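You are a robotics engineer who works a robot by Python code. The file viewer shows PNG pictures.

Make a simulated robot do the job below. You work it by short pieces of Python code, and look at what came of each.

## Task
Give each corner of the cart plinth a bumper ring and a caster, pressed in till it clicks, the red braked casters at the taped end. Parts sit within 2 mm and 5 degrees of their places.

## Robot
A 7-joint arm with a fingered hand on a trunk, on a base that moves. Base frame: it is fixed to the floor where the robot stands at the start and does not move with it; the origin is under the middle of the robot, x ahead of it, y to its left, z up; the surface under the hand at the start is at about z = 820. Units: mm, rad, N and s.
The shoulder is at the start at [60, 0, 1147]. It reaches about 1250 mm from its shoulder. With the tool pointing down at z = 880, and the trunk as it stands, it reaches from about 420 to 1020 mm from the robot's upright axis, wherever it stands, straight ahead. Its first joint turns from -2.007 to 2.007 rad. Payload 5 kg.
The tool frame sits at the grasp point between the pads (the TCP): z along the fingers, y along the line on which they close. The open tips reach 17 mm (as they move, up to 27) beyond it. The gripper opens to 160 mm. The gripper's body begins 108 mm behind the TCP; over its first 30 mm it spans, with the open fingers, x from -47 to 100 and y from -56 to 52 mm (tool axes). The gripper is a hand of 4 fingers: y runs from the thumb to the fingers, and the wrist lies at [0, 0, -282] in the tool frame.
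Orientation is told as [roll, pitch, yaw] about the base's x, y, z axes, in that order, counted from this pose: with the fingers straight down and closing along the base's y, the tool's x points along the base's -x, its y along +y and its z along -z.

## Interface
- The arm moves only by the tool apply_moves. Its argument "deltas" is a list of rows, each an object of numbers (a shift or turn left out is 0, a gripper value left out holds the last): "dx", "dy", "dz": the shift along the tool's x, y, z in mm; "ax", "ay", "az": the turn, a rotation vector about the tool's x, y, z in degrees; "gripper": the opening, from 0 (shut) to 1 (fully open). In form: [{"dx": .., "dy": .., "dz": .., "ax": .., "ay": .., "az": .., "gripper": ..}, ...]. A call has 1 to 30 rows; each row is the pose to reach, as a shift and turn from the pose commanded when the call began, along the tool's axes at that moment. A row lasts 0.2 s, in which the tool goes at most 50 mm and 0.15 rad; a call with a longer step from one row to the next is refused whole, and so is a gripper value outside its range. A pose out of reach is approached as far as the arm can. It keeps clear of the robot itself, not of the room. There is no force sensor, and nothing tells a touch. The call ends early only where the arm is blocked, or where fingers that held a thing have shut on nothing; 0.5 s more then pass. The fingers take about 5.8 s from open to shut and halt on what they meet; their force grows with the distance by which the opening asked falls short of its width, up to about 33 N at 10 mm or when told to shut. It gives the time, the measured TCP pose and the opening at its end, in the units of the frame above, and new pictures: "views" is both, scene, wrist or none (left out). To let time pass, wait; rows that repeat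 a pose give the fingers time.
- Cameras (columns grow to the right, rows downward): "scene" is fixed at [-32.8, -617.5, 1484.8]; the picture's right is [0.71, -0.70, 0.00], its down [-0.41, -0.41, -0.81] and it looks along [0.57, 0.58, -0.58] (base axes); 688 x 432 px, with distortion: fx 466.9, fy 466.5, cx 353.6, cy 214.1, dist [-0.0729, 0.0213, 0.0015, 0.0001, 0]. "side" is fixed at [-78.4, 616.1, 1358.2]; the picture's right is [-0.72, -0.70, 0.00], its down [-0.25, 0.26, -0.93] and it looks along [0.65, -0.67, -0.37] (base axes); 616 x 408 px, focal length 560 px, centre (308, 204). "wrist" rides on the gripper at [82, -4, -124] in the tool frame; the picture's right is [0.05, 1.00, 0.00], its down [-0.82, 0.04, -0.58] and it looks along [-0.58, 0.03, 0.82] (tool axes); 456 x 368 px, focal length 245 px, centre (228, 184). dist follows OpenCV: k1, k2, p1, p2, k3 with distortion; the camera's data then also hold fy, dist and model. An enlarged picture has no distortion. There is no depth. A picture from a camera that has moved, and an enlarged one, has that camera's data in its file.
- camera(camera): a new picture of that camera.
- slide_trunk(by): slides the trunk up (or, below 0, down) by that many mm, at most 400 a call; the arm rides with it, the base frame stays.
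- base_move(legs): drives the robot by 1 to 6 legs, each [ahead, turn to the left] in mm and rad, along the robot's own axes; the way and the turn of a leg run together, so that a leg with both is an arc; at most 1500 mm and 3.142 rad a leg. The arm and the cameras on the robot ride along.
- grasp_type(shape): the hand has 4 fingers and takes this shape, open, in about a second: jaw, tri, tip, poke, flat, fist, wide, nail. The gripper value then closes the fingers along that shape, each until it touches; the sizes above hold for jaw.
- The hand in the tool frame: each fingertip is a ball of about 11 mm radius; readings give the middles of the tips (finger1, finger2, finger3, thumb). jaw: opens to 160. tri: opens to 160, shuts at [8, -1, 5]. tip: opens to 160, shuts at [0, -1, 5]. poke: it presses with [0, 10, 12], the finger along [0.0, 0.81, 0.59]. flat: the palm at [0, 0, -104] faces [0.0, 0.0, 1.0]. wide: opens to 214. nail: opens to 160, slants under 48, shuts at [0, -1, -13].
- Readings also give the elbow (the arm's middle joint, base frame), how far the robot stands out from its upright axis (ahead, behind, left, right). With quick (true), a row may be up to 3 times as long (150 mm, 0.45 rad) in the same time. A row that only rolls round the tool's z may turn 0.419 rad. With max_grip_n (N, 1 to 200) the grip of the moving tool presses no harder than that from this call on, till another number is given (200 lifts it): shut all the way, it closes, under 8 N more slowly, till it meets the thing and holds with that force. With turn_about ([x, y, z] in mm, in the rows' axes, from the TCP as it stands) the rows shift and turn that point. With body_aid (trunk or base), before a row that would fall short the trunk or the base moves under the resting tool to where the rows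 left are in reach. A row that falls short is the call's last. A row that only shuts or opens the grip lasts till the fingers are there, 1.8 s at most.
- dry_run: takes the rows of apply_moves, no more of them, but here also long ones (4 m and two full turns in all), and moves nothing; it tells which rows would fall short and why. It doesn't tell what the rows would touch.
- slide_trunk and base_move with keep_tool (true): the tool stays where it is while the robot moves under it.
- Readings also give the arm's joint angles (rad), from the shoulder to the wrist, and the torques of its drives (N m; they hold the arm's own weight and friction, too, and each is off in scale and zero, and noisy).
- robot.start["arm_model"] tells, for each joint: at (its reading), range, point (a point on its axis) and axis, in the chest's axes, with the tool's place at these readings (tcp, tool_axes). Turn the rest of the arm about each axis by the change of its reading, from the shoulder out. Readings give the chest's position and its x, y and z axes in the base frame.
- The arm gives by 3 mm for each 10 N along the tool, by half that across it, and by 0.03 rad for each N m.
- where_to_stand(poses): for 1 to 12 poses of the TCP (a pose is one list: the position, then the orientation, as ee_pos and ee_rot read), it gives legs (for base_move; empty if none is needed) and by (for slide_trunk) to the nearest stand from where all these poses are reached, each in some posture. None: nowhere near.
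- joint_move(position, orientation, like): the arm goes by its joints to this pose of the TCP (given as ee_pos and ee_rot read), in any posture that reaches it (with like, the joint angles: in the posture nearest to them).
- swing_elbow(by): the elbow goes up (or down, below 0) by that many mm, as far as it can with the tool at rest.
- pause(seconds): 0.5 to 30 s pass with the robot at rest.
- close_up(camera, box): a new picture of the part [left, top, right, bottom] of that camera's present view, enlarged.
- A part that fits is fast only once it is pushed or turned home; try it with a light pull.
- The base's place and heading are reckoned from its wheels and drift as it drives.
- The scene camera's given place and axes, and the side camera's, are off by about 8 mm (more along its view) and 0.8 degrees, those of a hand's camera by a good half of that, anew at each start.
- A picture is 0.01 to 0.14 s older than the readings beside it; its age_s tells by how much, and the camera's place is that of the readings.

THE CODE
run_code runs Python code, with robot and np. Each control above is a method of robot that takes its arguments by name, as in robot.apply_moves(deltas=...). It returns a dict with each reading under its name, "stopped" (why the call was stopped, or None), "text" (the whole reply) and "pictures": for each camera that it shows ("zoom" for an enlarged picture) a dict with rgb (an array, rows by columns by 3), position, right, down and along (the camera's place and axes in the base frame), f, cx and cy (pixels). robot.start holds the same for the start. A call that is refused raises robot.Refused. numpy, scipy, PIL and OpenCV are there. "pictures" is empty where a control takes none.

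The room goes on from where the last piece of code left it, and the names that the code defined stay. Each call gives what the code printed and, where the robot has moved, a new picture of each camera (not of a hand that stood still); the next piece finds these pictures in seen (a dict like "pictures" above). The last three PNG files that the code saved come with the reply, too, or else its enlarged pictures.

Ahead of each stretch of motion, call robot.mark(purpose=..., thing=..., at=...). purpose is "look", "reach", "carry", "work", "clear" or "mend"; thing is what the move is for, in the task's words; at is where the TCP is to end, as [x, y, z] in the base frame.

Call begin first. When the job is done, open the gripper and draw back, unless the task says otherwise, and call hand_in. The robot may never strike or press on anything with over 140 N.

Request:
begin()

```text
The code runs in /workdir/runs/start0.
time: 0.0
ee_pos: [572.5, -281.7, 1162.3]
ee_rot: [0.0, 0.0, 0.0]
opening: 160.0
shape: jaw
fingertips: [[30.1, 89.4, 7.0], [0.3, 90.9, 6.2], [-29.9, 90.4, 6.6], [0.6, -91.7, 4.6]]
joint angles: [0.862, 0.255, 0.424, 1.826, -0.117, 1.086, -1.967]
joint torques: [-1.8, -35.33, 1.31, -14.23, 0.18, 0.09, -0.12]
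elbow: [180.5, -113.8, 1619.5]
trunk travel left (down, up): [-502.0, 488.0]
robot x, y, heading: [-0.8, 1.8, 0.001]
stands out: [635.0, 310.0, 350.0, 390.0]
chest position: [0.6, 0.4, 1146.0]
chest axes: [[1.0, 0.0, -0.0001], [0.0, 1.0, 0.0], [0.0001, 0.0, 1.0]]
at 0 s; pictures: scene, wrist, side
```

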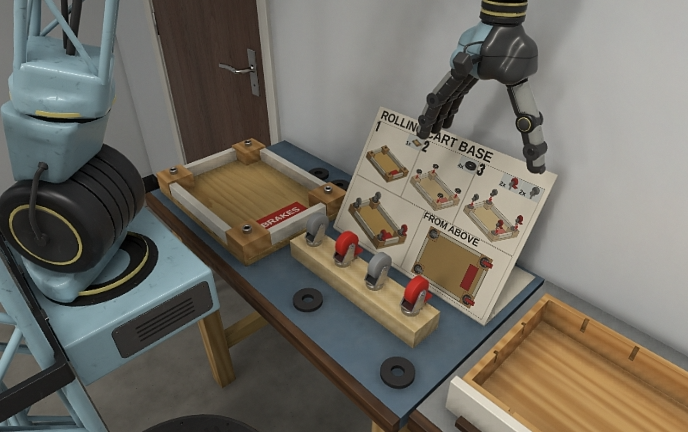

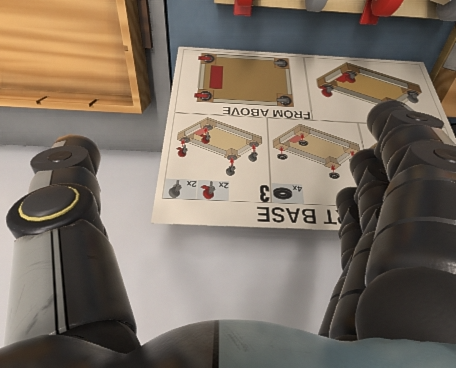

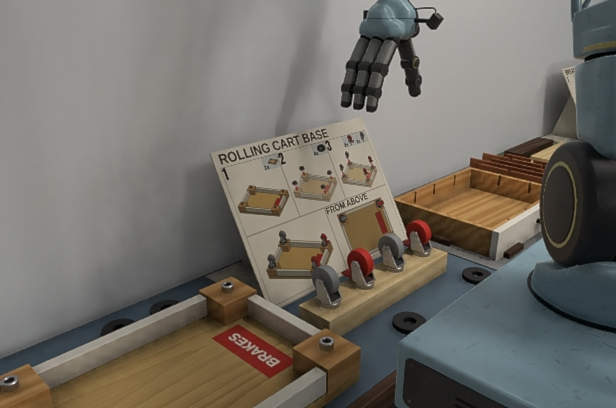

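```python
from PIL import Image
import json
print({k:(v if k not in('pictures','text') else '') for k,v in robot.start.items()})
def save(p,name):
    Image.fromarray(p['rgb'].astype(np.uint8)).save(name)
Z={}
def zoom(cam,box,name):
    r=robot.close_up(camera=cam,box=box)
    p=r['pictures']['zoom']; Z[name]=p; save(p,name+'.png')
    print(name,p['rgb'].shape,{k:v for k,v in p.items() if k!='rgb'})
    return p
zoom('scene',[330,100,560,330],'sheet')
zoom('scene',[145,125,355,275],'plinth')
zoom('scene',[280,205,450,345],'rack')
for k,p in robot.start['pictures'].items(): print(k,{a:b for a,b in p.items() if a!='rgb'})
```

```text
{'stopped': None, 'text': '', 'time': 0.0, 'ee_pos': [572.5, -281.7, 1162.3], 'ee_rot': [0.0, 0.0, 0.0], 'opening': 160.0, 'shape': 'jaw', 'fingertips': [[30.1, 89.4, 7.0], [0.3, 90.9, 6.2], [-29.9, 90.4, 6.6], [0.6, -91.7, 4.6]], 'joint angles': [0.862, 0.255, 0.424, 1.826, -0.117, 1.086, -1.967], 'joint torques': [-1.8, -35.33, 1.31, -14.23, 0.18, 0.09, -0.12], 'elbow': [180.5, -113.8, 1619.5], 'trunk travel left (down, up)': [-502.0, 488.0], 'robot x, y, heading': [-0.8, 1.8, 0.001], 'stands out': [635.0, 310.0, 350.0, 390.0], 'chest position': [0.6, 0.4, 1146.0], 'chest axes': [[1.0, 0.0, -0.0001], [0.0, 1.0, 0.0], [0.0001, 0.0, 1.0]], 'pictures': '', 'arm_model': {'at': [0.86289, 0.25412, 0.42429, 1.82614, -0.11659, 1.08559, -1.96716], 'range': [[-1.95477, 1.95477], [-0.31416, 2.70526], [-2.56563, 2.56563], [0.03491, 2.56563], [-2.86234, 2.86234], [-2.00713, 2.00713], [-3.00197, 3.00197]], 'point': [[59.9, 0.0, -99.9], [59.9, 0.1, 0.1], [84.4, -28.6, 145.0], [179.8, -112.7, 473.4], [316.7, -175.4, 442.6], [572.4, -282.3, 296.5], [572.5, -282.3, 226.5]], 'axis': [[0.0001, 0.0, -1.0], [0.7598, 0.6502, 0.0], [0.1634, -0.191, 0.9679], [0.4334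, 0.8953, 0.1035], [0.8162, -0.3412, -0.4662], [0.386, 0.9225, 0.0006], [0.0004, 0.0004, -1.0]], 'slides': [False, False, False, False, False, False, False], 'tcp': [572.6, -282.2, 14.8], 'tool_axes': [[-1.0, 0.0, -0.0004], [0.0, 1.0, 0.0004], [0.0004, 0.0004, -1.0]]}}
sheet (433, 688, 3) {'position': array([ -32.8, -617.5, 1484.8]), 'right': array([ 0.7107, -0.7035,  0.    ]), 'down': array([-0.4095, -0.4137, -0.8131]), 'along': array([ 0.572 ,  0.5779, -0.5821]), 'f': 863.1, 'cx': 171.4, 'cy': 215.3, 'age_s': 0.134}
plinth (433, 688, 3) {'position': array([ -32.8, -617.5, 1484.8]), 'right': array([ 0.7107, -0.7035,  0.    ]), 'down': array([-0.4095, -0.4137, -0.8131]), 'along': array([ 0.572 ,  0.5779, -0.5821]), 'f': 1324.4, 'cx': 643.1, 'cy': 257.9, 'age_s': 0.134}
rack (433, 688, 3) {'position': array([ -32.8, -617.5, 1484.8]), 'right': array([ 0.7107, -0.7035,  0.    ]), 'down': array([-0.4095, -0.4137, -0.8131]), 'along': array([ 0.572 ,  0.5779, -0.5821]), 'f': 1433.0, 'cx': 308.5, 'cy': 28.0, 'age_s': 0.134}
scene {'position': array([ -32.8, -617.5, 1484.8]), 'right': array([ 0.7107, -0.7035,  0.    ]), 'down': array([-0.4095, -0.4137, -0.8131]), 'along': array([ 0.572 ,  0.5779, -0.5821]), 'f': 466.9, 'cx': 353.6, 'cy': 214.1, 'fy': 466.5, 'dist': array([-0.0729,  0.0213,  0.0015,  0.0001,  0.    ]), 'model': 'radial', 'age_s': 0.134}
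wrist {'position': array([ 490.8, -285.2, 1286.3]), 'right': array([-5.210e-02,  9.987e-01, -4.000e-04]), 'down': array([0.8143, 0.0427, 0.5789]), 'along': array([ 0.5781,  0.0298, -0.8154]), 'f': 244.6, 'cx': 228.0, 'cy': 184.0, 'age_s': 0.132}
side {'position': array([ -78.4,  616.1, 1358.2]), 'right': array([-0.7177, -0.6964,  0.    ]), 'down': array([-0.2547,  0.2625, -0.9307]), 'along': array([ 0.6481, -0.6679, -0.3658]), 'f': 560.5, 'cx': 308.0, 'cy': 204.0, 'age_s': 0.114}
at 0 s; pictures: sheet.png, plinth.png, rack.png
```

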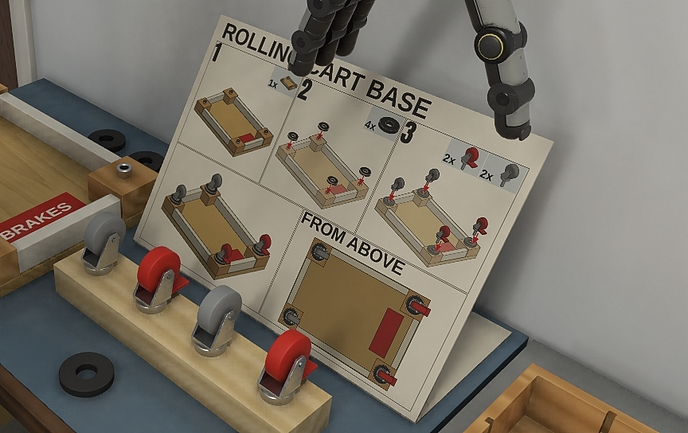

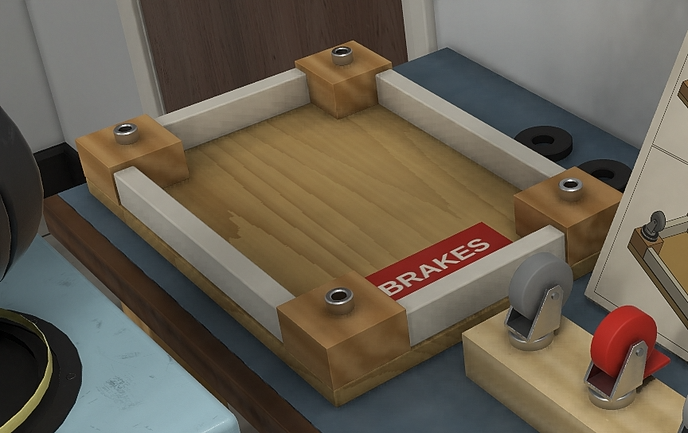

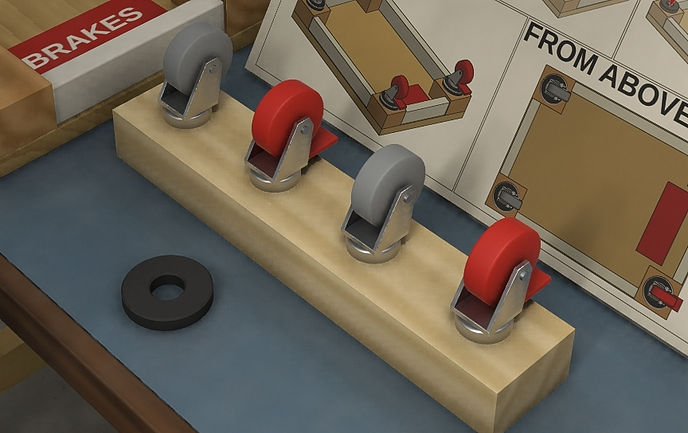

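```python
zoom('scene',[400,205,520,315],'sheet_above')
zoom('scene',[400,150,550,260],'sheet_23')
zoom('side',[295,205,455,335],'side_rack')
```

```text
sheet_above (433, 688, 3) {'position': array([ -32.8, -617.5, 1484.8]), 'right': array([ 0.7107, -0.7035,  0.    ]), 'down': array([-0.4095, -0.4137, -0.8131]), 'along': array([ 0.572 ,  0.5779, -0.5821]), 'f': 1818.0, 'cx': -74.3, 'cy': 35.9, 'age_s': 0.134}
sheet_23 (433, 688, 3) {'position': array([ -32.8, -617.5, 1484.8]), 'right': array([ 0.7107, -0.7035,  0.    ]), 'down': array([-0.4095, -0.4137, -0.8131]), 'along': array([ 0.572 ,  0.5779, -0.5821]), 'f': 1812.4, 'cx': -133.0, 'cy': 253.0, 'age_s': 0.134}
side_rack (408, 616, 3) {'position': array([ -78.4,  616.1, 1358.2]), 'right': array([-0.7177, -0.6964,  0.    ]), 'down': array([-0.2547,  0.2625, -0.9307]), 'along': array([ 0.6481, -0.6679, -0.3658]), 'f': 1759.1, 'cx': 97.7, 'cy': -3.1, 'age_s': 0.114}
at 0 s; pictures: sheet_above.png, sheet_23.png, side_rack.png
```

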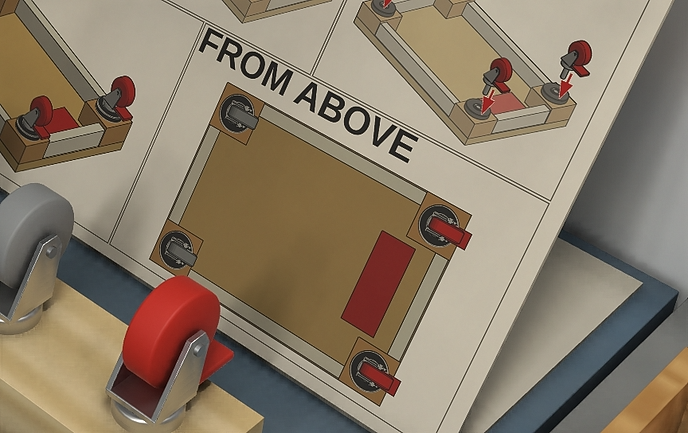

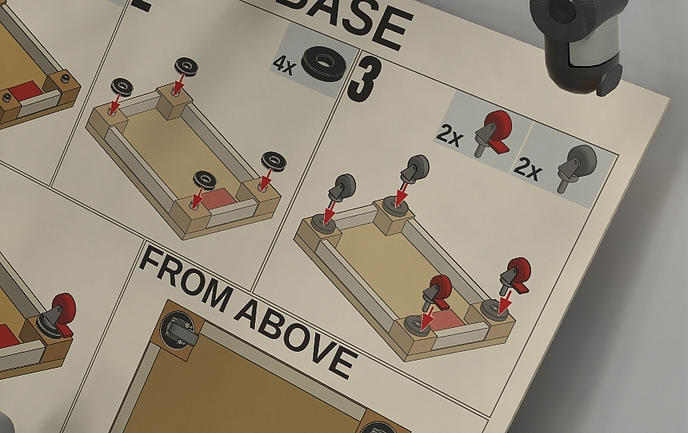

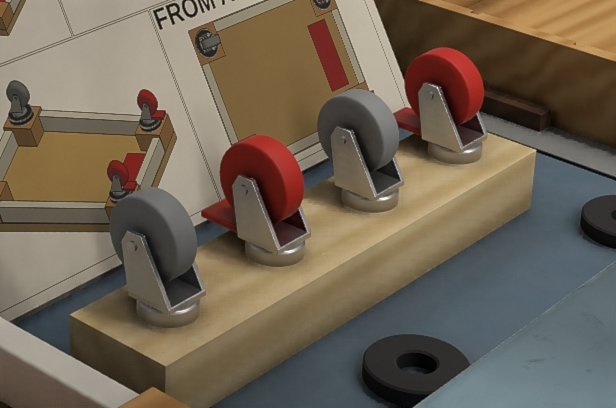

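```python
zoom('side',[80,260,280,380],'side_far')
zoom('side',[270,290,450,400],'side_near')
zoom('wrist',[150,40,440,240],'wrist_sheet')
```

```text
side_far (408, 616, 3) {'position': array([ -78.4,  616.1, 1358.2]), 'right': array([-0.7177, -0.6964,  0.    ]), 'down': array([-0.2547,  0.2625, -0.9307]), 'along': array([ 0.6481, -0.6679, -0.3658]), 'f': 1726.3, 'cx': 702.2, 'cy': -153.3, 'age_s': 0.114}
side_near (408, 616, 3) {'position': array([ -78.4,  616.1, 1358.2]), 'right': array([-0.7177, -0.6964,  0.    ]), 'down': array([-0.2547,  0.2625, -0.9307]), 'along': array([ 0.6481, -0.6679, -0.3658]), 'f': 1918.1, 'cx': 130.0, 'cy': -278.5, 'age_s': 0.114}
wrist_sheet (368, 456, 3) {'position': array([ 490.8, -285.2, 1286.3]), 'right': array([-5.210e-02,  9.987e-01, -4.000e-04]), 'down': array([0.8143, 0.0427, 0.5789]), 'along': array([ 0.5781,  0.0298, -0.8154]), 'f': 384.6, 'cx': 122.6, 'cy': 253.2, 'age_s': 0.132}
at 0 s; pictures: side_far.png, side_near.png, wrist_sheet.png
```

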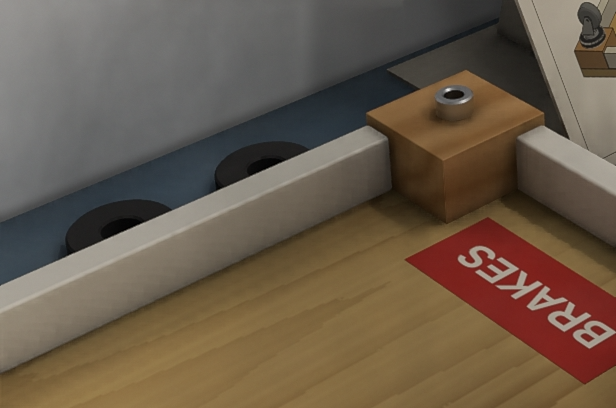

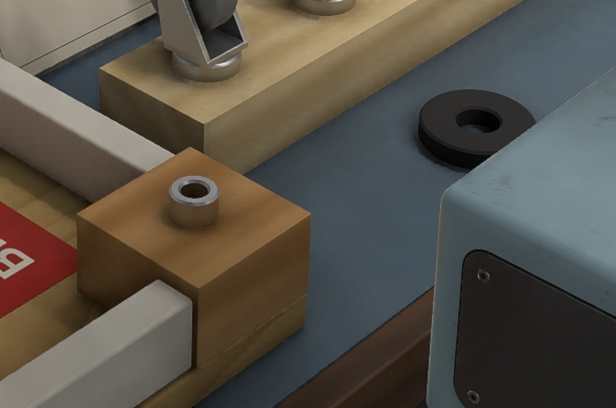

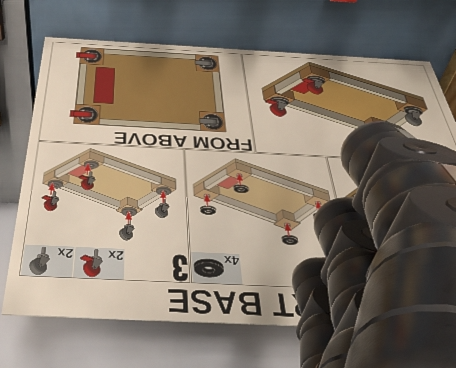

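```python
import cv2
from scipy.spatial.transform import Rotation as Rot
np.set_printoptions(precision=2,suppress=True,linewidth=160)
def zoom(cam,box,name,sv=True):
    r=robot.close_up(camera=cam,box=[float(b) for b in box])
    p=r['pictures']['zoom']; p['cam']=cam; Z[name]=p
    if sv: save(p,name+'.png')
    return p
def Rm(p):
    R=np.array([p['right'],p['down'],p['along']],float)
    u,s,vt=np.linalg.svd(R); return u@vt
def ray(p,uv):
    if 'dist' in p:
        K=np.array([[p['f'],0,p['cx']],[0,p['fy'],p['cy']],[0,0,1]])
        x,y=cv2.undistortPoints(np.array([[uv]],float),K,np.array(p['dist']))[0,0]
    else:
        x,y=(uv[0]-p['cx'])/p['f'],(uv[1]-p['cy'])/p['f']
    d=Rm(p).T@np.array([x,y,1.]); return np.array(p['position'],float),d/np.linalg.norm(d)
def onz(p,uv,z):
    o,d=ray(p,uv); return o+d*(z-o[2])/d[2]
def proj(p,X):
    X=np.atleast_2d(X); c=(X-p['position'])@Rm(p).T
    if 'dist' in p:
        K=np.array([[p['f'],0,p['cx']],[0,p['fy'],p['cy']],[0,0,1]])
        return cv2.projectPoints(c,np.zeros(3),np.zeros(3),K,np.array(p['dist']))[0][:,0]
    return c[:,:2]/c[:,2:]*p['f']+[p['cx'],p['cy']]
def tri(obs):
    A=np.zeros((3,3));b=np.zeros(3);rs=[ray(p,uv) for p,uv in obs]
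    for o,d in rs:
        M=np.eye(3)-np.outer(d,d);A+=M;b+=M@o
    X=np.linalg.solve(A,b)
    return X,[np.linalg.norm(np.cross(X-o,d)) for o,d in rs]
S0=robot.start['pictures']['scene'];D0=robot.start['pictures']['side'];W0=robot.start['pictures']['wrist']
for n,a,b in [('NR',(246,228),(327,341)),('FR',(329,188),(227,285)),('FL',(248,141),(10,380)),('ring1',(308,298),(408,319)),('ring2',(397,370),(477,272))]:
    print(n,tri([(S0,a),(D0,b)]))
def zc(cam,c,name,k=6,sv=True):
    W,H={'scene':(688,432),'side':(616,408),'wrist':(456,368)}[cam]
    w,h=W/k,H/k
    l=min(max(c[0]-w/2,0),W-w);t=min(max(c[1]-h/2,0),H-h)
    return zoom(cam,[l,t,l+w,t+h],name,sv)
zc('scene',(250,235),'s_NR');zc('scene',(325,190),'s_FR');zc('scene',(210,160),'s_L')
```

```text
NR (array([367.44, 113.19, 879.99]), [np.float64(4.972702236753678), np.float64(4.972702236753822)])
FR (array([603.77, 109.12, 876.78]), [np.float64(3.409371614746854), np.float64(3.409371614746816)])
FL (array([606.22, 460.01, 879.28]), [np.float64(3.776150764815239), np.float64(3.7761507648150983)])
ring1 (array([365.09, -92.61, 820.72]), [np.float64(6.300444043564012), np.float64(6.300444043564046)])
ring2 (array([ 362.54, -326.58,  821.77]), [np.float64(6.3921201034199235), np.float64(6.392120103419905)])
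at 0 s; pictures: s_NR.png, s_FR.png, s_L.png
```

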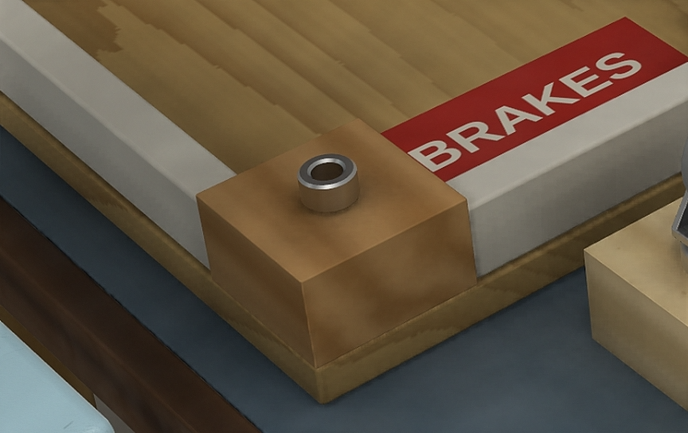

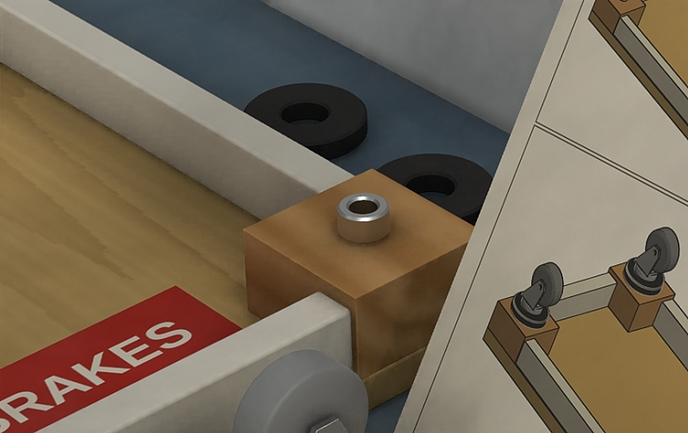

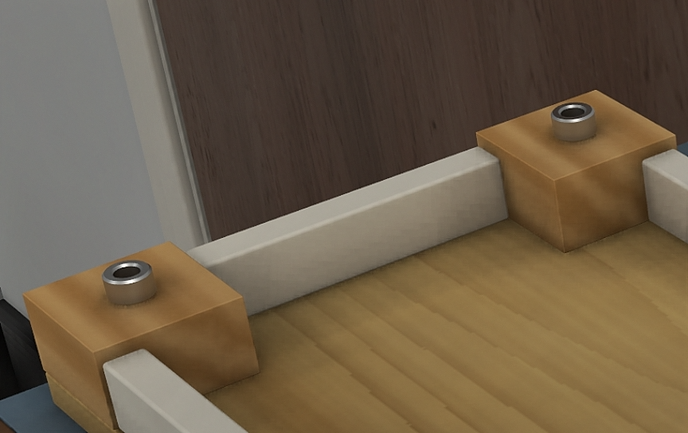

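```python
zc('side',(327,360),'d_NR');zc('side',(227,300),'d_FR');zc('side',(30,380),'d_FL')
```

```text
at 0 s; pictures: d_NR.png, d_FR.png, d_FL.png
```

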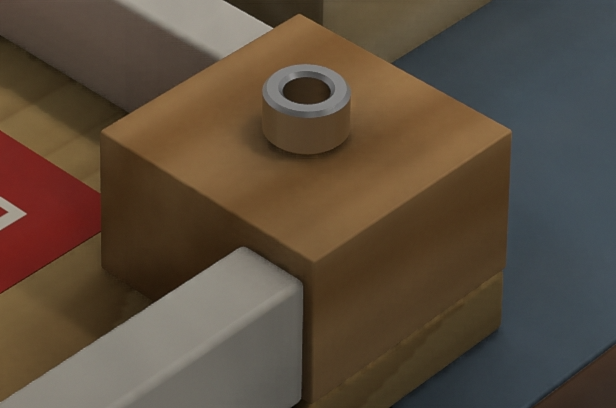

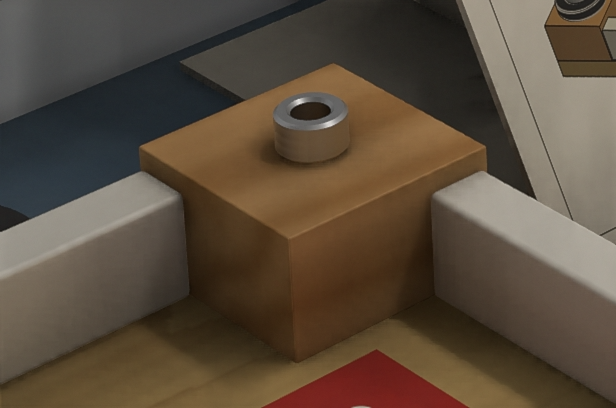

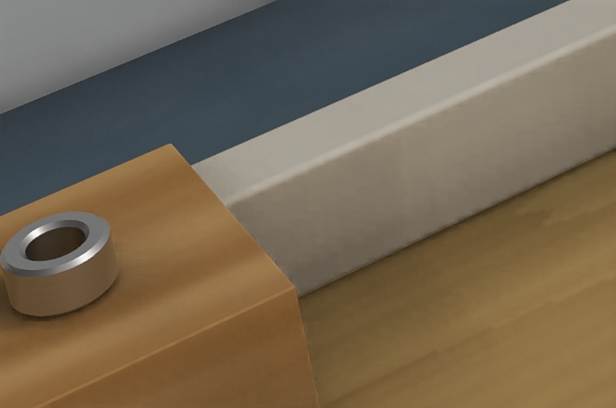

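```python
zc('scene',(330,243),'s_c12');zc('scene',(398,285),'s_c34');zc('scene',(410,355),'s_r2')
```

```text
at 0 s; pictures: s_c12.png, s_c34.png, s_r2.png
```

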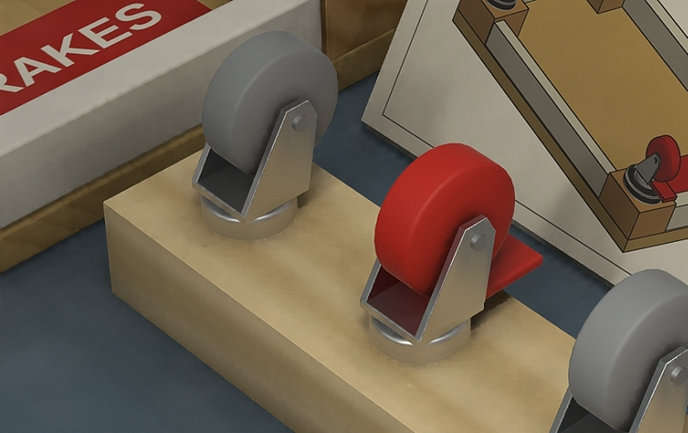

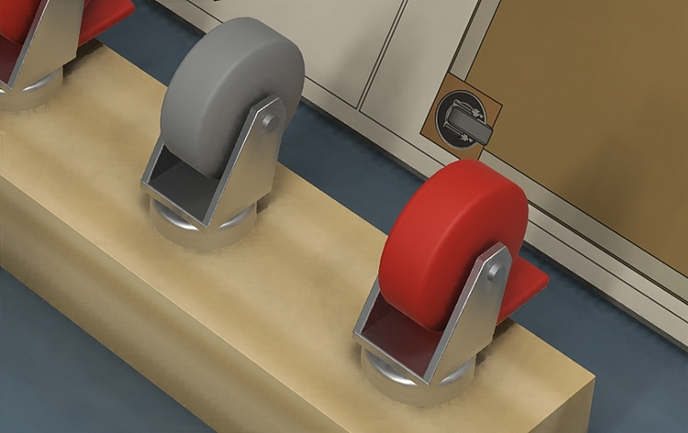

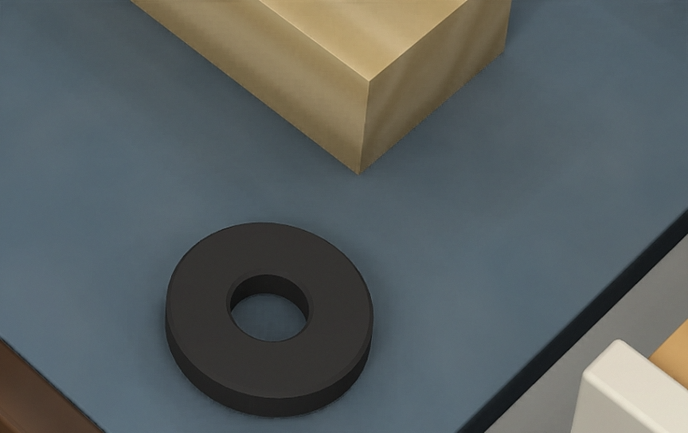

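```python
zc('side',(340,285),'d_c12');zc('side',(408,248),'d_c34');zc('side',(442,298),'d_r12')
```

```text
at 0 s; pictures: d_c12.png, d_c34.png, d_r12.png
```

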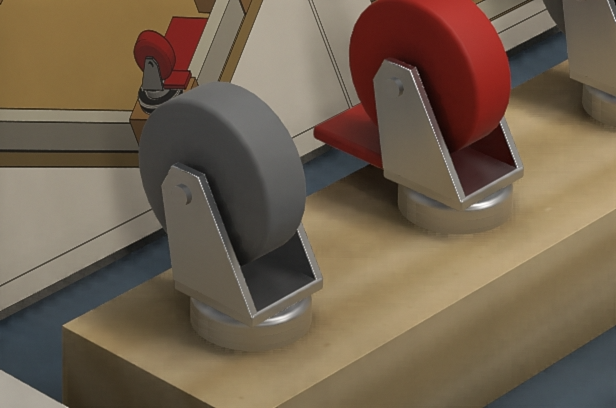

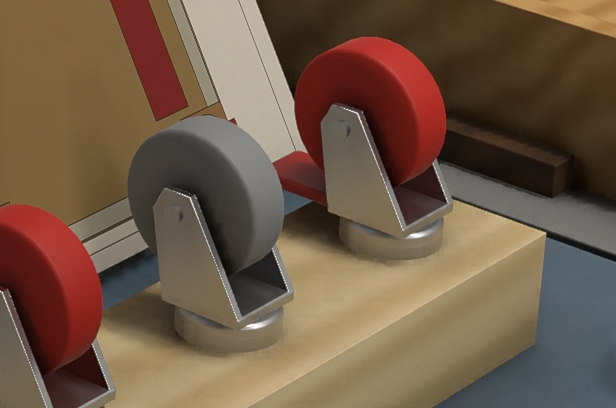

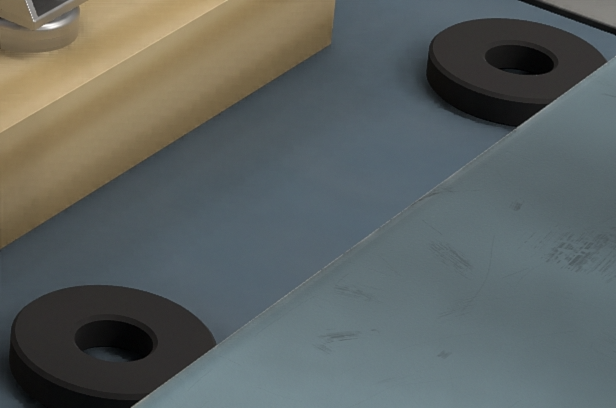

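```python
zc('side',(385,60),'d_hand',k=3);zc('scene',(480,100),'s_hand',k=2.5);zc('scene',(308,285),'s_r1')
```

```text
at 0 s; pictures: d_hand.png, s_hand.png, s_r1.png
```

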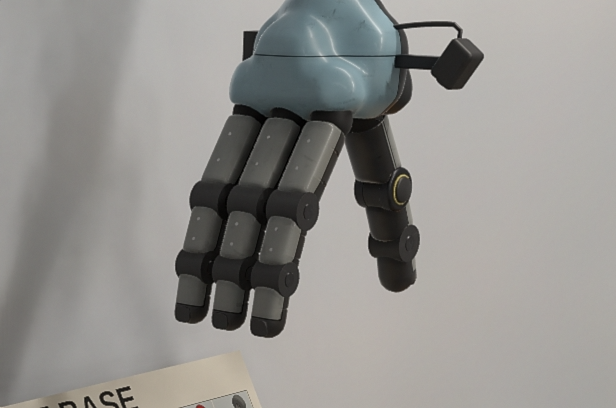

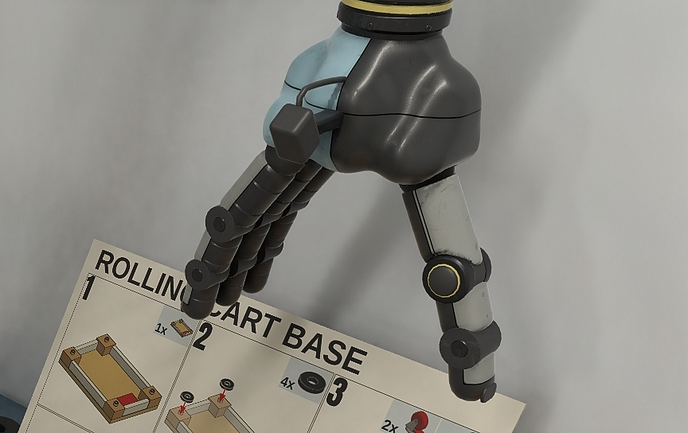

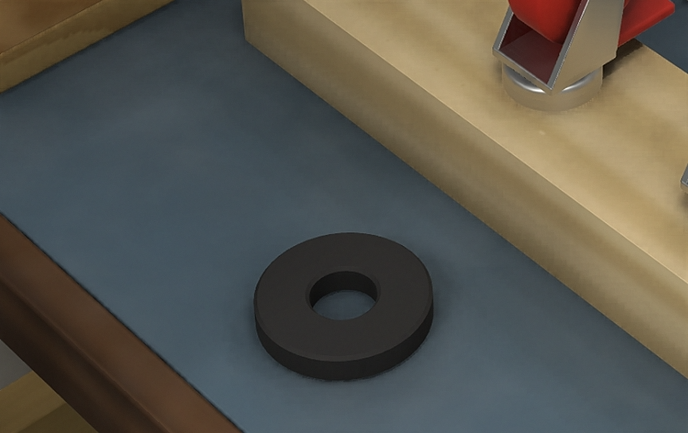

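```python
zc('side',(320,175),'d_sheet',k=3.2);zc('wrist',(215,185),'w_sheetA',k=3);zc('wrist',(245,85),'w_sheetB',k=3)
```

```text
at 0 s; pictures: d_sheet.png, w_sheetA.png, w_sheetB.png
```

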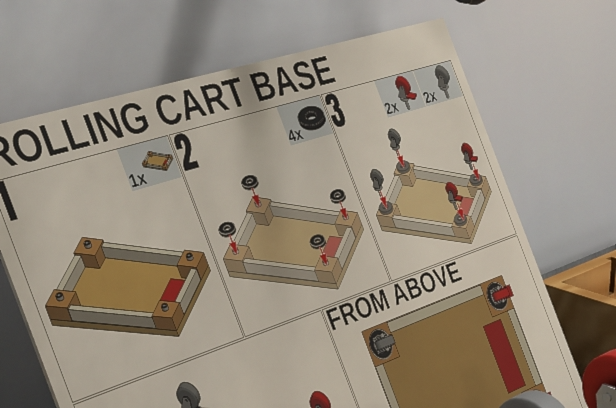

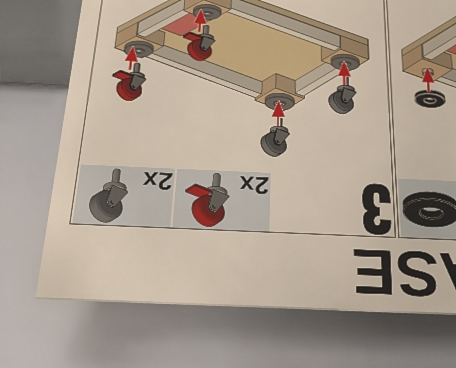

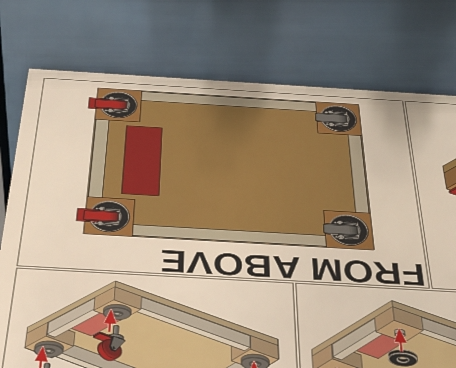

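```python
from scipy.optimize import least_squares
for n,c in [('sheet','scene'),('plinth','scene'),('rack','scene'),('sheet_above','scene'),('sheet_23','scene'),('side_rack','side'),('side_far','side'),('side_near','side'),('wrist_sheet','wrist')]: Z[n]['cam']=c
S0['cam']='scene';D0['cam']='side';W0['cam']='wrist';Z['S0']=S0;Z['D0']=D0;Z['W0']=W0
OBS=[]
def ob(img,sig=1.0,**kw):
    for k,v in kw.items(): OBS.append((img,k,np.array(v,float),sig))
ob('s_NR',NRpp=(355,117),NRmp=(196,194),NRmm=(303,282),NRpm=(467,198),NRs=(328,169),NRb=(321,404))
ob('d_NR',NRpm=(299,14),NRpp=(101,132),NRmp=(315,262),NRmm=(512,131),NRs=(306.5,87.5),NRb=(499,328))
ob('s_FR',FRpp=(372,168),FRmp=(244,229),FRmm=(356,299),FRs=(362.5,206))
ob('d_FR',FRpm=(334,64),FRpp=(139,147),FRmp=(290,239),FRmm=(487,146),FRs=(310.5,108.5))
ob('s_L',FLpp=(596,90),FLmp=(476,131),FLmm=(555,181),FLpm=(676,135),FLs=(572,111),NLpp=(167,241),NLmp=(23,294),NLmm=(95,353),NLpm=(243,296),NLs=(127,271))
ob('d_FL',FLpm=(171,144),FLmm=(295,288),FLs=(55,241))
ob('s_c12',Kmp=(104,202),Kmpb=(112,290));ob('s_c34',Kpm=(595,375));ob('s_r2',Kmm=(369,81),Kmmb=(359,174),r2=(269.5,305))
ob('d_c12',Kpp=(63,325));ob('d_c34',Kmm=(546,233),Kmmb=(536,343));ob('side_near',Kmp=(204,123))
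ob('s_r1',r1=(342.5,294.5));ob('d_r12',r1=(116,337),r2=(521,57))
ob('w_sheetA',shTR=(36,297),shTRi=(70,223),shRing=(430,207));ob('d_sheet',shTR=(443,19),shTRi=(450,58),shRing=(310.5,117),shMR=(516,235),shMM=(323,310.5))
ob('sheet_23',shTR=(670,98),shTRi=(618,154),shRing=(323,62),shMR=(487,417),shMM=(143,241))
ob('w_sheetB',shBR=(29,69),shBRi=(44,78),shMR=(17,267),shMM=(431,289));ob('sheet',shBR=(415,422),shBRi=(411,410))
ob('d_hand',sig=2.5,f1=(267,320),f2=(228.5,314),f3=(191,307),th=(398,274));ob('s_hand',sig=2.5,f1=(197,303),th=(470,380))
def toolR(rot):
    return Rot.from_euler('xyz',rot).as_matrix()@np.diag([-1.,1,-1])
st=robot.start
KNOWN={n:(np.array(st['ee_pos'])+toolR(st['ee_rot'])@np.array(t),1.0) for n,t in zip(['f1','f2','f3','th'],st['fingertips'])}
COR={c:np.zeros(6) for c in['scene','side','wrist']}
def cp(p,cor=None):
    cor=COR[p['cam']] if cor is None else cor
    R=Rm(p);q=dict(p);q['position']=np.array(p['position'])+R.T@cor[3:]
    R2=Rot.from_rotvec(np.radians(cor[:3])).as_matrix()@R
    q['right'],q['down'],q['along']=R2;return q
def rz(a):return Rot.from_euler('z',a,degrees=True).as_matrix()
G=dict(px=487,py=286,pa=0,hx=118,hy=175,bx=30,by=30,zb=870,zs=880,zt=815,kx=450,ky=-130,ka=0,khx=30,khy=150,kz=855,r1x=365,r1y=-92,r2x=362,r2y=-326,zr=825)
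def struct(g):
    P={};c=np.array([g['px'],g['py'],0]);R=rz(g['pa'])
    for n,(a,b) in dict(NR=(-1,-1),FR=(1,-1),FL=(1,1),NL=(-1,1)).items():
        P[n+'s']=c+R@[a*g['hx'],b*g['hy'],g['zs']]
        for m,(u,v) in dict(pp=(1,1),mp=(-1,1),mm=(-1,-1),pm=(1,-1)).items():
            P[n+m]=c+R@[a*g['hx']+u*g['bx'],b*g['hy']+v*g['by'],g['zb']]
    P['NRb']=np.r_[P['NRmm'][:2],g['zt']]
    c=np.array([g['kx'],g['ky'],0]);R=rz(g['ka'])
    for m,(u,v) in dict(pp=(1,1),mp=(-1,1),mm=(-1,-1),pm=(1,-1)).items():
        P['K'+m]=c+R@[u*g['khx'],v*g['khy'],g['kz']];P['K'+m+'b']=np.r_[P['K'+m][:2],g['zt']]
    for r in['r1','r2']:P[r]=np.array([g[r+'x'],g[r+'y'],g['zr']])
    return P
FREE={}
def BA(verbose=True):
    global G,PT
    sn=set(struct(G));names=sorted({o[1] for o in OBS}-sn)
    for n in names:
        if n not in FREE:
            FREE[n]=KNOWN[n][0].copy() if n in KNOWN else tri([(cp(Z[o[0]]),o[2]) for o in OBS if o[1]==n])[0]
    gk=list(G);cams=list(COR)
    x0=np.r_[np.concatenate([COR[c] for c in cams]),[G[k] for k in gk],np.concatenate([FREE[n] for n in names])]
    imgs=sorted({o[0] for o in OBS})
    def un(x):
        C={c:x[6*i:6*i+6] for i,c in enumerate(cams)};g=dict(zip(gk,x[18:18+len(gk)]))
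        P=struct(g);P.update(zip(names,x[18+len(gk):].reshape(-1,3)));return C,g,P
    def f(x,det=False):
        C,g,P=un(x);r=[];D=[]
        for im in imgs:
            oo=[o for o in OBS if o[0]==im];q=cp(Z[im],C[Z[im]['cam']])
            e=proj(q,np.array([P[o[1]] for o in oo]))-np.array([o[2] for o in oo])
            r.append((e/np.array([o[3] for o in oo])[:,None]).ravel());D+=[(im,o[1],ee) for o,ee in zip(oo,e)]
        for c in cams:
            s=np.array([.5,.5,.5,5,5,8])*(0.6 if c=='wrist' else 1);r.append(C[c]/s)
        for n,(X,s) in KNOWN.items():
            if n in P:r.append((P[n]-X)/s)
        return D if det else np.concatenate(r)
    s=least_squares(f,x0,loss='soft_l1',f_scale=2,x_scale='jac')
    C,G,PT=un(s.x);COR.update(C);FREE.update({n:PT[n] for n in names})
    sd=np.sqrt(np.diag(np.linalg.pinv(s.jac.T@s.jac)))
    if verbose:
        print('cost',s.cost,COR)
        print({k:(round(float(G[k]),1),round(float(e),1)) for k,e in zip(gk,sd[18:])})
        print([(a,b,e.round(1).tolist()) for a,b,e in f(s.x,True) if np.linalg.norm(e)>2])
BA()
for n in PT:
    if n.endswith('s') or n.startswith('sh') or n[0]=='K':print(n,PT[n])
```

```text
cost 45.416417299251336 {'scene': array([-0.69,  0.34,  0.33,  0.63, -1.11, 10.37]), 'side': array([-0.15, -0.12,  0.11, -0.02, -1.86, -3.36]), 'wrist': array([ 0.33, -0.06, -0.19, -1.02,  5.36, -1.61])}
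{'px': (483.0, 2.1), 'py': (289.1, 3.1), 'pa': (-0.6, 0.2), 'hx': (114.5, 0.6), 'hy': (174.3, 0.9), 'bx': (34.5, 0.2), 'by': (34.6, 0.2), 'zb': (878.7, 1.7), 'zs': (891.0, 1.7), 'zt': (821.8, 2.0), 'kx': (457.1, 1.3), 'ky': (-129.5, 1.2), 'ka': (-0.7, 0.2), 'khx': (34.8, 0.3), 'khy': (174.2, 0.9), 'kz': (863.1, 1.8), 'r1x': (360.7, 1.7), 'r1y': (-88.6, 1.4), 'r2x': (360.4, 1.6), 'r2y': (-320.0, 1.3), 'zr': (832.4, 2.0)}
[('d_NR', 'NRb', [3.7, -1.7]), ('s_L', 'NLpp', [2.7, 0.3]), ('s_NR', 'NRpp', [3.8, 0.6]), ('s_NR', 'NRb', [2.2, 2.1]), ('w_sheetA', 'shRing', [0.4, 2.2])]
NRs [366.67 116.09 890.97]
FRs [595.61 113.59 890.97]
FLs [599.42 462.2  890.97]
NLs [370.48 464.7  890.97]
Kpp [493.92  44.27 863.1 ]
Kppb [493.92  44.27 821.81]
Kmp [424.42  45.1  863.1 ]
Kmpb [424.42  45.1  821.81]
Kmm [ 420.27 -303.26  863.1 ]
Kmmb [ 420.27 -303.26  821.81]
Kpm [ 489.77 -304.09  863.1 ]
Kpmb [ 489.77 -304.09  821.81]
shBR [ 550.02 -364.06  828.3 ]
shBRi [ 553.17 -355.09  835.84]
shMM [ 620.43 -154.95  945.14]
shMR [ 619.39 -354.89  946.22]
shRing [ 679.61 -207.64 1048.14]
shTR [ 701.28 -365.16 1085.05]
shTRi [ 684.88 -355.81 1059.72]
at 0 s; pictures: none, as the robot has not moved
```

```python
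def C(n):return cp(Z[n])
def dist(n,a,b,z):return np.linalg.norm(onz(C(n),a,z)-onz(C(n),b,z))
print('ring OD',dist('s_r1',(253.5,300),(433.5,295),831.5),dist('s_r2',(165.5,310),(374,318),831.5))
print('ring ID',dist('s_r2',(230,308),(310,309),831.5),'chamfer',dist('s_r2',(225,305),(314,307),832.4))
print('sock OD',dist('d_NR',(262,92),(351,92),890),'ID',dist('d_NR',(282,90),(331,90),890),'chamfer',dist('d_NR',(277,87),(336,87),891))
print('ring3',onz(C('s_FR'),(305,112),832.4),'ring4',onz(C('s_FR'),(434,184.5),832.4))
print('ring3',onz(C('side_far'),(122,224),832.4),'ring4',onz(C('side_far'),(267,164),832.4))
# caster features
print('c1 plate corner (-x,+y) top',tri([(C('s_c12'),(192,183)),(C('d_c12'),(251,318))]))
print('c1 plate corner (-x,-y) top',tri([(C('s_c12'),(245,219)),(C('d_c12'),(323,279))]))
print('c2 plate corner (-x,+y) top',tri([(C('s_c12'),(360,303)),(C('d_c12'),(462,201))]))
print('c2 plate corner (-x,-y) top',tri([(C('s_c12'),(419,343)),(C('d_c12'),(523,168))]))
print('c3 plate corner (-x,+y) top',tri([(C('s_c34'),(140,182)),(C('d_c34'),(238,322))]))
print('c3 plate corner (-x,-y) top',tri([(C('s_c34'),(207,227)),(C('d_c34'),(293,292))]))
print('c4 plate corner (-x,+y) top',tri([(C('s_c34'),(353,333)),(C('d_c34'),(403,231))]))
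print('c4 plate corner (-x,-y) top',tri([(C('s_c34'),(428,383)),(C('d_c34'),(452,204))]))
print('wheel c1',tri([(C('s_c12'),(270,104)),(C('d_c12'),(222,174))]))
print('wheel c4',tri([(C('s_c34'),(453.5,245)),(C('d_c34'),(370,112))]))
print('wheel c3',tri([(C('s_c34'),(233,98)),(C('d_c34'),(206,196))]))
print('pedal c2 (+x,-y)',onz(C('s_c12'),(544,257),880),' +y',onz(C('d_c12'),(314,129),880))
for n,c in [('big_c4s',('s_c34',(340,140,560,420))),('big_c1d',('d_c12',(120,70,340,360)))]:
    im=Image.fromarray(Z[c[0]]['rgb'].astype(np.uint8)).crop(c[1]);im.resize((im.width*3,im.height*3),Image.BICUBIC).save(n+'.png')
```

```text
ring OD 58.00805627166268 57.89877651978328
ring ID 22.29171134309398 chamfer 24.769959564110522
sock OD 21.080869915929107 ID 11.617203627195728 chamfer 13.978031399258668
ring3 [692.85 265.94 832.4 ] ring4 [691.83 176.76 832.4 ]
ring3 [695.64 264.4  832.4 ] ring4 [691.99 176.27 832.4 ]
c1 plate corner (-x,+y) top (array([445.36,  19.75, 874.85]), [np.float64(0.5384258947903298), np.float64(0.5384258947902588)])
c1 plate corner (-x,-y) top (array([444.93,  -9.45, 875.14]), [np.float64(0.18029144420137563), np.float64(0.1802914442014563)])
c2 plate corner (-x,+y) top (array([443.87, -70.35, 875.24]), [np.float64(0.6151520612299018), np.float64(0.6151520612298863)])
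c2 plate corner (-x,-y) top (array([443.89, -98.91, 875.09]), [np.float64(0.2943842029220077), np.float64(0.2943842029223095)])
c3 plate corner (-x,+y) top (array([ 443.02, -159.42,  875.25]), [np.float64(0.2645424618036245), np.float64(0.26454246180365143)])
c3 plate corner (-x,-y) top (array([ 443.08, -188.38,  875.22]), [np.float64(0.09362977746081222), np.float64(0.09362977746079897)])
c4 plate corner (-x,+y) top (array([ 442.15, -249.34,  875.03]), [np.float64(0.22391560268956823), np.float64(0.22391560268987928)])
c4 plate corner (-x,-y) top (array([ 442.14, -277.99,  875.22]), [np.float64(0.17236009372470226), np.float64(0.17236009372453184)])
wheel c1 (array([470.35,   4.98, 904.1 ]), [np.float64(0.24091936160989608), np.float64(0.24091936160970878)])
wheel c4 (array([ 467.26, -264.24,  904.64]), [np.float64(0.403578350934481), np.float64(0.403578350934528)])
wheel c3 (array([ 468.32, -174.64,  904.48]), [np.float64(0.24753665590098442), np.float64(0.24753665590119284)])
pedal c2 (+x,-y) [ 500.11 -100.54  880.  ]  +y [498.62 -67.2  880.  ]
at 0 s; pictures: big_c4s.png, big_c1d.png
```

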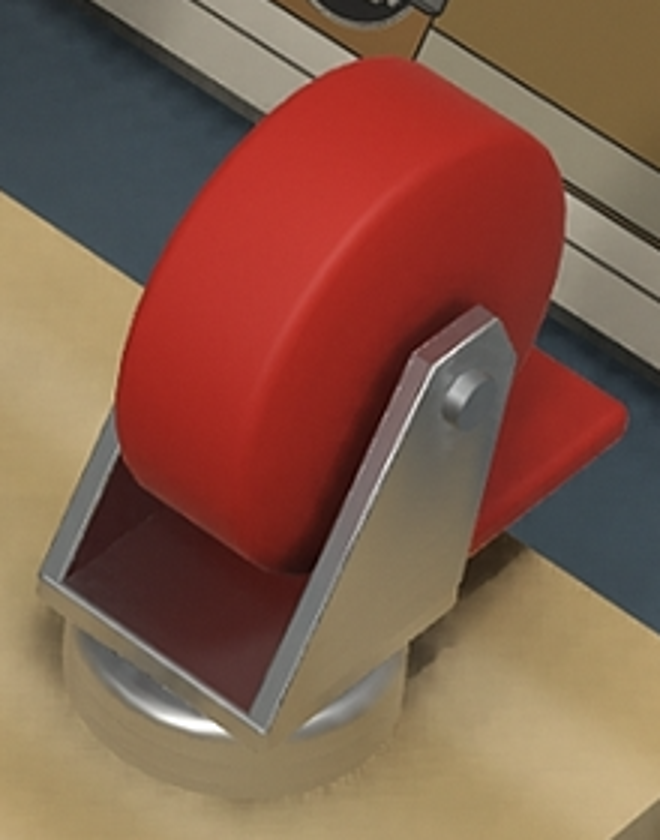

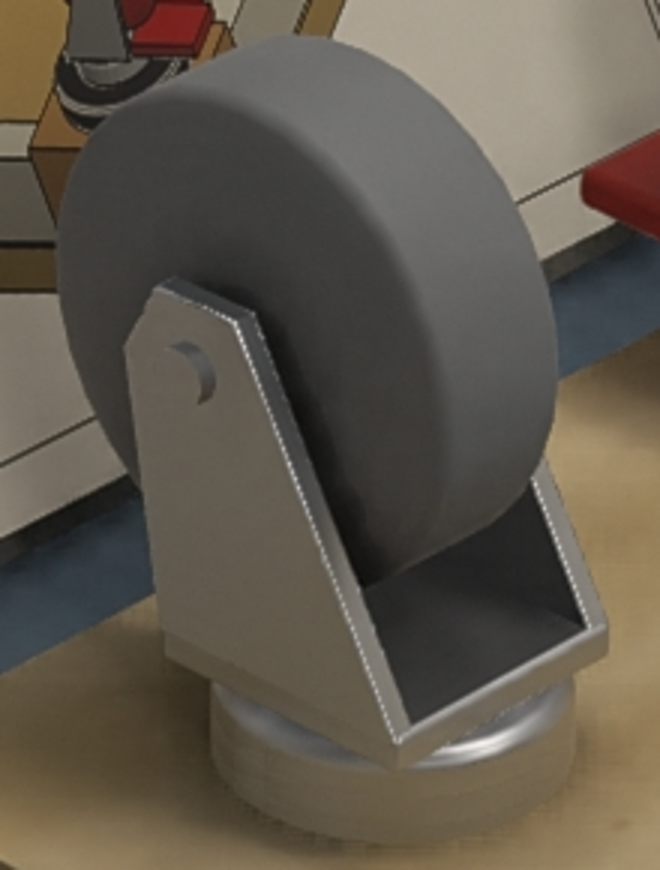

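```python
h=np.pi/2
poses=[[360,-320,848,0,0,0],[361,-89,848,0,0,0],[694,265,848,0,0,0],[692,177,848,0,0,0],[367,116,905,0,0,0],[367,116,935,0,0,-h],[367,116,1010,0,0,-h],[599,462,935,0,0,-h],[370,465,935,0,0,-h],[470,5,925,0,0,0],[470,5,1020,0,0,0],[467,-264,925,0,0,0]]
print(robot.where_to_stand(poses=poses))
print(robot.where_to_stand(poses=poses[1:2]))
print(robot.where_to_stand(poses=poses[4:7]))
print('sheet TL',tri([(C('sheet'),(223,15)),(C('D0'),(210,153))]),'BL',onz(C('s_c12'),(361,121),828))
def rowsfor(cur,tg):
    p0,R0=cur;rows=[]
    for t in tg:
        d=R0.T@(np.array(t[0],float)-p0);a=np.degrees(Rot.from_matrix(R0.T@t[1]).as_rotvec())
        r=dict(dx=d[0],dy=d[1],dz=d[2],ax=a[0],ay=a[1],az=a[2])
        if len(t)>2 and t[2] is not None:r['gripper']=t[2]
        rows.append({k:float(v) for k,v in r.items()})
    return rows
CUR=(np.array(st['ee_pos']),toolR(st['ee_rot']))
for p in poses:
    print(p,robot.dry_run(deltas=rowsfor(CUR,[(p[:3],toolR(p[3:]))]))['text'])
```

```text
{'stopped': None, 'text': 'legs: [[-75.0, 0.0]]\nby: 0.0', 'legs': [[-75.0, 0.0]], 'by': 0.0, 'pictures': {}}
{'stopped': None, 'text': 'legs: [[-75.0, 0.0]]\nby: 0.0', 'legs': [[-75.0, 0.0]], 'by': 0.0, 'pictures': {}}
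{'stopped': None, 'text': 'legs: [[0.0, -1.571], [75.0, 0.0], [0.0, 1.571]]\nby: 0.0', 'legs': [[0.0, -1.571], [75.0, 0.0], [0.0, 1.571]], 'by': 0.0, 'pictures': {}}
sheet TL (array([ 707.23,   51.89, 1084.68]), [np.float64(0.4264123292216238), np.float64(0.42641232922135175)]) BL [553.85  52.84 828.  ]
[360, -320, 848, 0, 0, 0] every row is in reach
fingertips at the last pose, as now bent (base frame): [[330.0, -230.0, 840.0], [360.0, -230.0, 840.0], [390.0, -230.0, 840.0], [360.0, -412.0, 843.0]]
[361, -89, 848, 0, 0, 0] would fall short: row 1 (row 1: joint 4 at its end (1 is at the shoulder); short by 69.0 mm and 0.0 rad; the last pose is in reach with the trunk moved by -200.0 mm; with body_aid the robot looks for a place from which the rows are in reach)
fingertips at the last pose, as now bent (base frame): [[331.0, 1.0, 840.0], [361.0, 1.0, 840.0], [391.0, 1.0, 840.0], [361.0, -181.0, 843.0]]
[694, 265, 848, 0, 0, 0] every row is in reach
fingertips at the last pose, as now bent (base frame): [[664.0, 355.0, 841.0], [694.0, 355.0, 841.0], [724.0, 355.0, 841.0], [694.0, 173.0, 844.0]]
[692, 177, 848, 0, 0, 0] every row is in reach
fingertips at the last pose, as now bent (base frame): [[662.0, 267.0, 841.0], [692.0, 267.0, 841.0], [722.0, 267.0, 841.0], [692.0, 85.0, 844.0]]
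[367, 116, 905, 0, 0, 0] would fall short: row 1 (row 1: joint 4 at its end (1 is at the shoulder); short by 94.0 mm and 0.0 rad; the last pose is in reach with the trunk moved by -150.0 mm; with body_aid the robot looks for a place from which the rows are in reach)
fingertips at the last pose, as now bent (base frame): [[337.0, 206.0, 898.0], [367.0, 206.0, 898.0], [397.0, 206.0, 898.0], [367.0, 24.0, 900.0]]
[367, 116, 935, 0, 0, -1.5707963267948966] would fall short: row 1 (row 1: joint 4 at its end (1 is at the shoulder); short by 74.0 mm and 0.227 rad; the last pose is in reach with the trunk moved by -100.0 mm; with body_aid the robot looks for a place from which the rows are in reach)
fingertips at the last pose, as now bent (base frame): [[457.0, 146.0, 928.0], [457.0, 116.0, 928.0], [457.0, 86.0, 928.0], [275.0, 116.0, 930.0]]
[367, 116, 1010, 0, 0, -1.5707963267948966] every row is in reach
fingertips at the last pose, as now bent (base frame): [[457.0, 146.0, 1003.0], [457.0, 116.0, 1003.0], [457.0, 86.0, 1003.0], [275.0, 116.0, 1005.0]]
[599, 462, 935, 0, 0, -1.5707963267948966] every row is in reach
fingertips at the last pose, as now bent (base frame): [[689.0, 492.0, 928.0], [689.0, 462.0, 928.0], [689.0, 432.0, 928.0], [507.0, 462.0, 931.0]]
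[370, 465, 935, 0, 0, -1.5707963267948966] every row is in reach
fingertips at the last pose, as now bent (base frame): [[460.0, 495.0, 928.0], [460.0, 465.0, 928.0], [460.0, 435.0, 928.0], [278.0, 465.0, 931.0]]
[470, 5, 925, 0, 0, 0] every row is in reach
fingertips at the last pose, as now bent (base frame): [[440.0, 95.0, 918.0], [470.0, 95.0, 918.0], [500.0, 95.0, 918.0], [470.0, -87.0, 920.0]]
[470, 5, 1020, 0, 0, 0] every row is in reach
fingertips at the last pose, as now bent (base frame): [[440.0, 95.0, 1013.0], [470.0, 95.0, 1013.0], [500.0, 95.0, 1013.0], [470.0, -87.0, 1015.0]]
[467, -264, 925, 0, 0, 0] every row is in reach
fingertips at the last pose, as now bent (base frame): [[437.0, -174.0, 917.0], [467.0, -174.0, 917.0], [497.0, -174.0, 917.0], [467.0, -356.0, 920.0]]
at 0 s; pictures: scene, wrist, side
```

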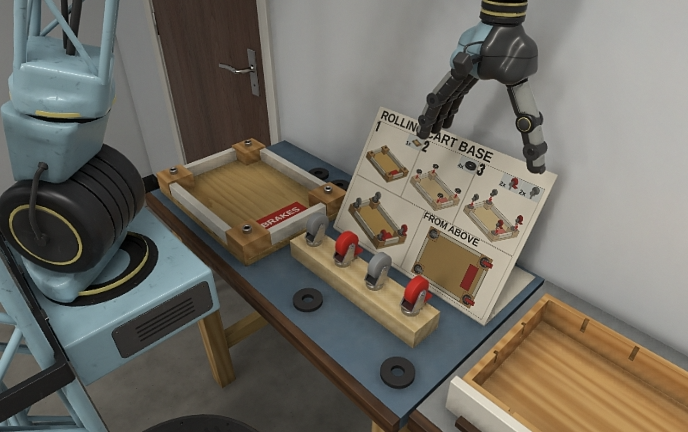

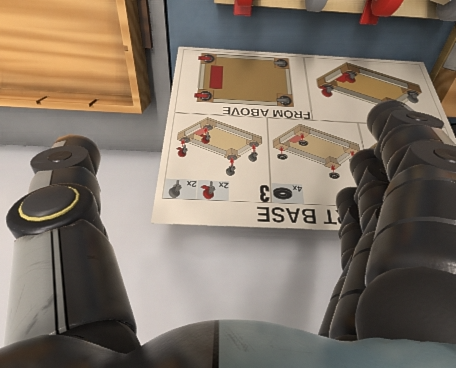

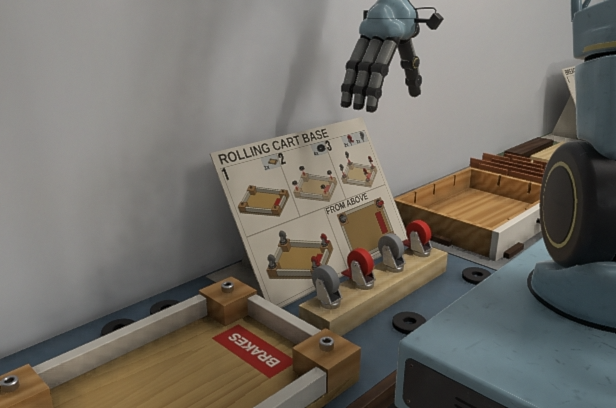

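```python
robot.mark(purpose='reach',thing='bumper ring',at=[462,-282,1162])
r=robot.base_move(legs=[[-110,0]])
print(r['text']);LAST=r
```

```text
time: 1.4
ee_pos: [461.4, -282.8, 1161.7]
ee_rot: [0.0, -0.002, 0.0]
opening: 160.0
shape: jaw
fingertips: [[30.1, 89.4, 7.0], [0.3, 90.9, 6.2], [-29.9, 90.4, 6.6], [0.6, -91.7, 4.6]]
joint angles: [0.864, 0.255, 0.424, 1.826, -0.117, 1.086, -1.967]
joint torques: [-1.5, -34.83, -0.13, -14.45, 0.33, 0.0, -0.16]
elbow: [68.4, -113.8, 1620.8]
trunk travel left (down, up): [-502.0, 488.0]
robot x, y, heading: [-110.5, -1.2, 0.0]
stands out: [634.0, 310.0, 350.0, 390.0]
chest position: [-111.5, -0.1, 1147.1]
chest axes: [[1.0, -0.0003, 0.0004], [0.0003, 1.0, 0.0], [-0.0004, 0.0, 1.0]]
at 1 s; pictures: scene, wrist, side
```

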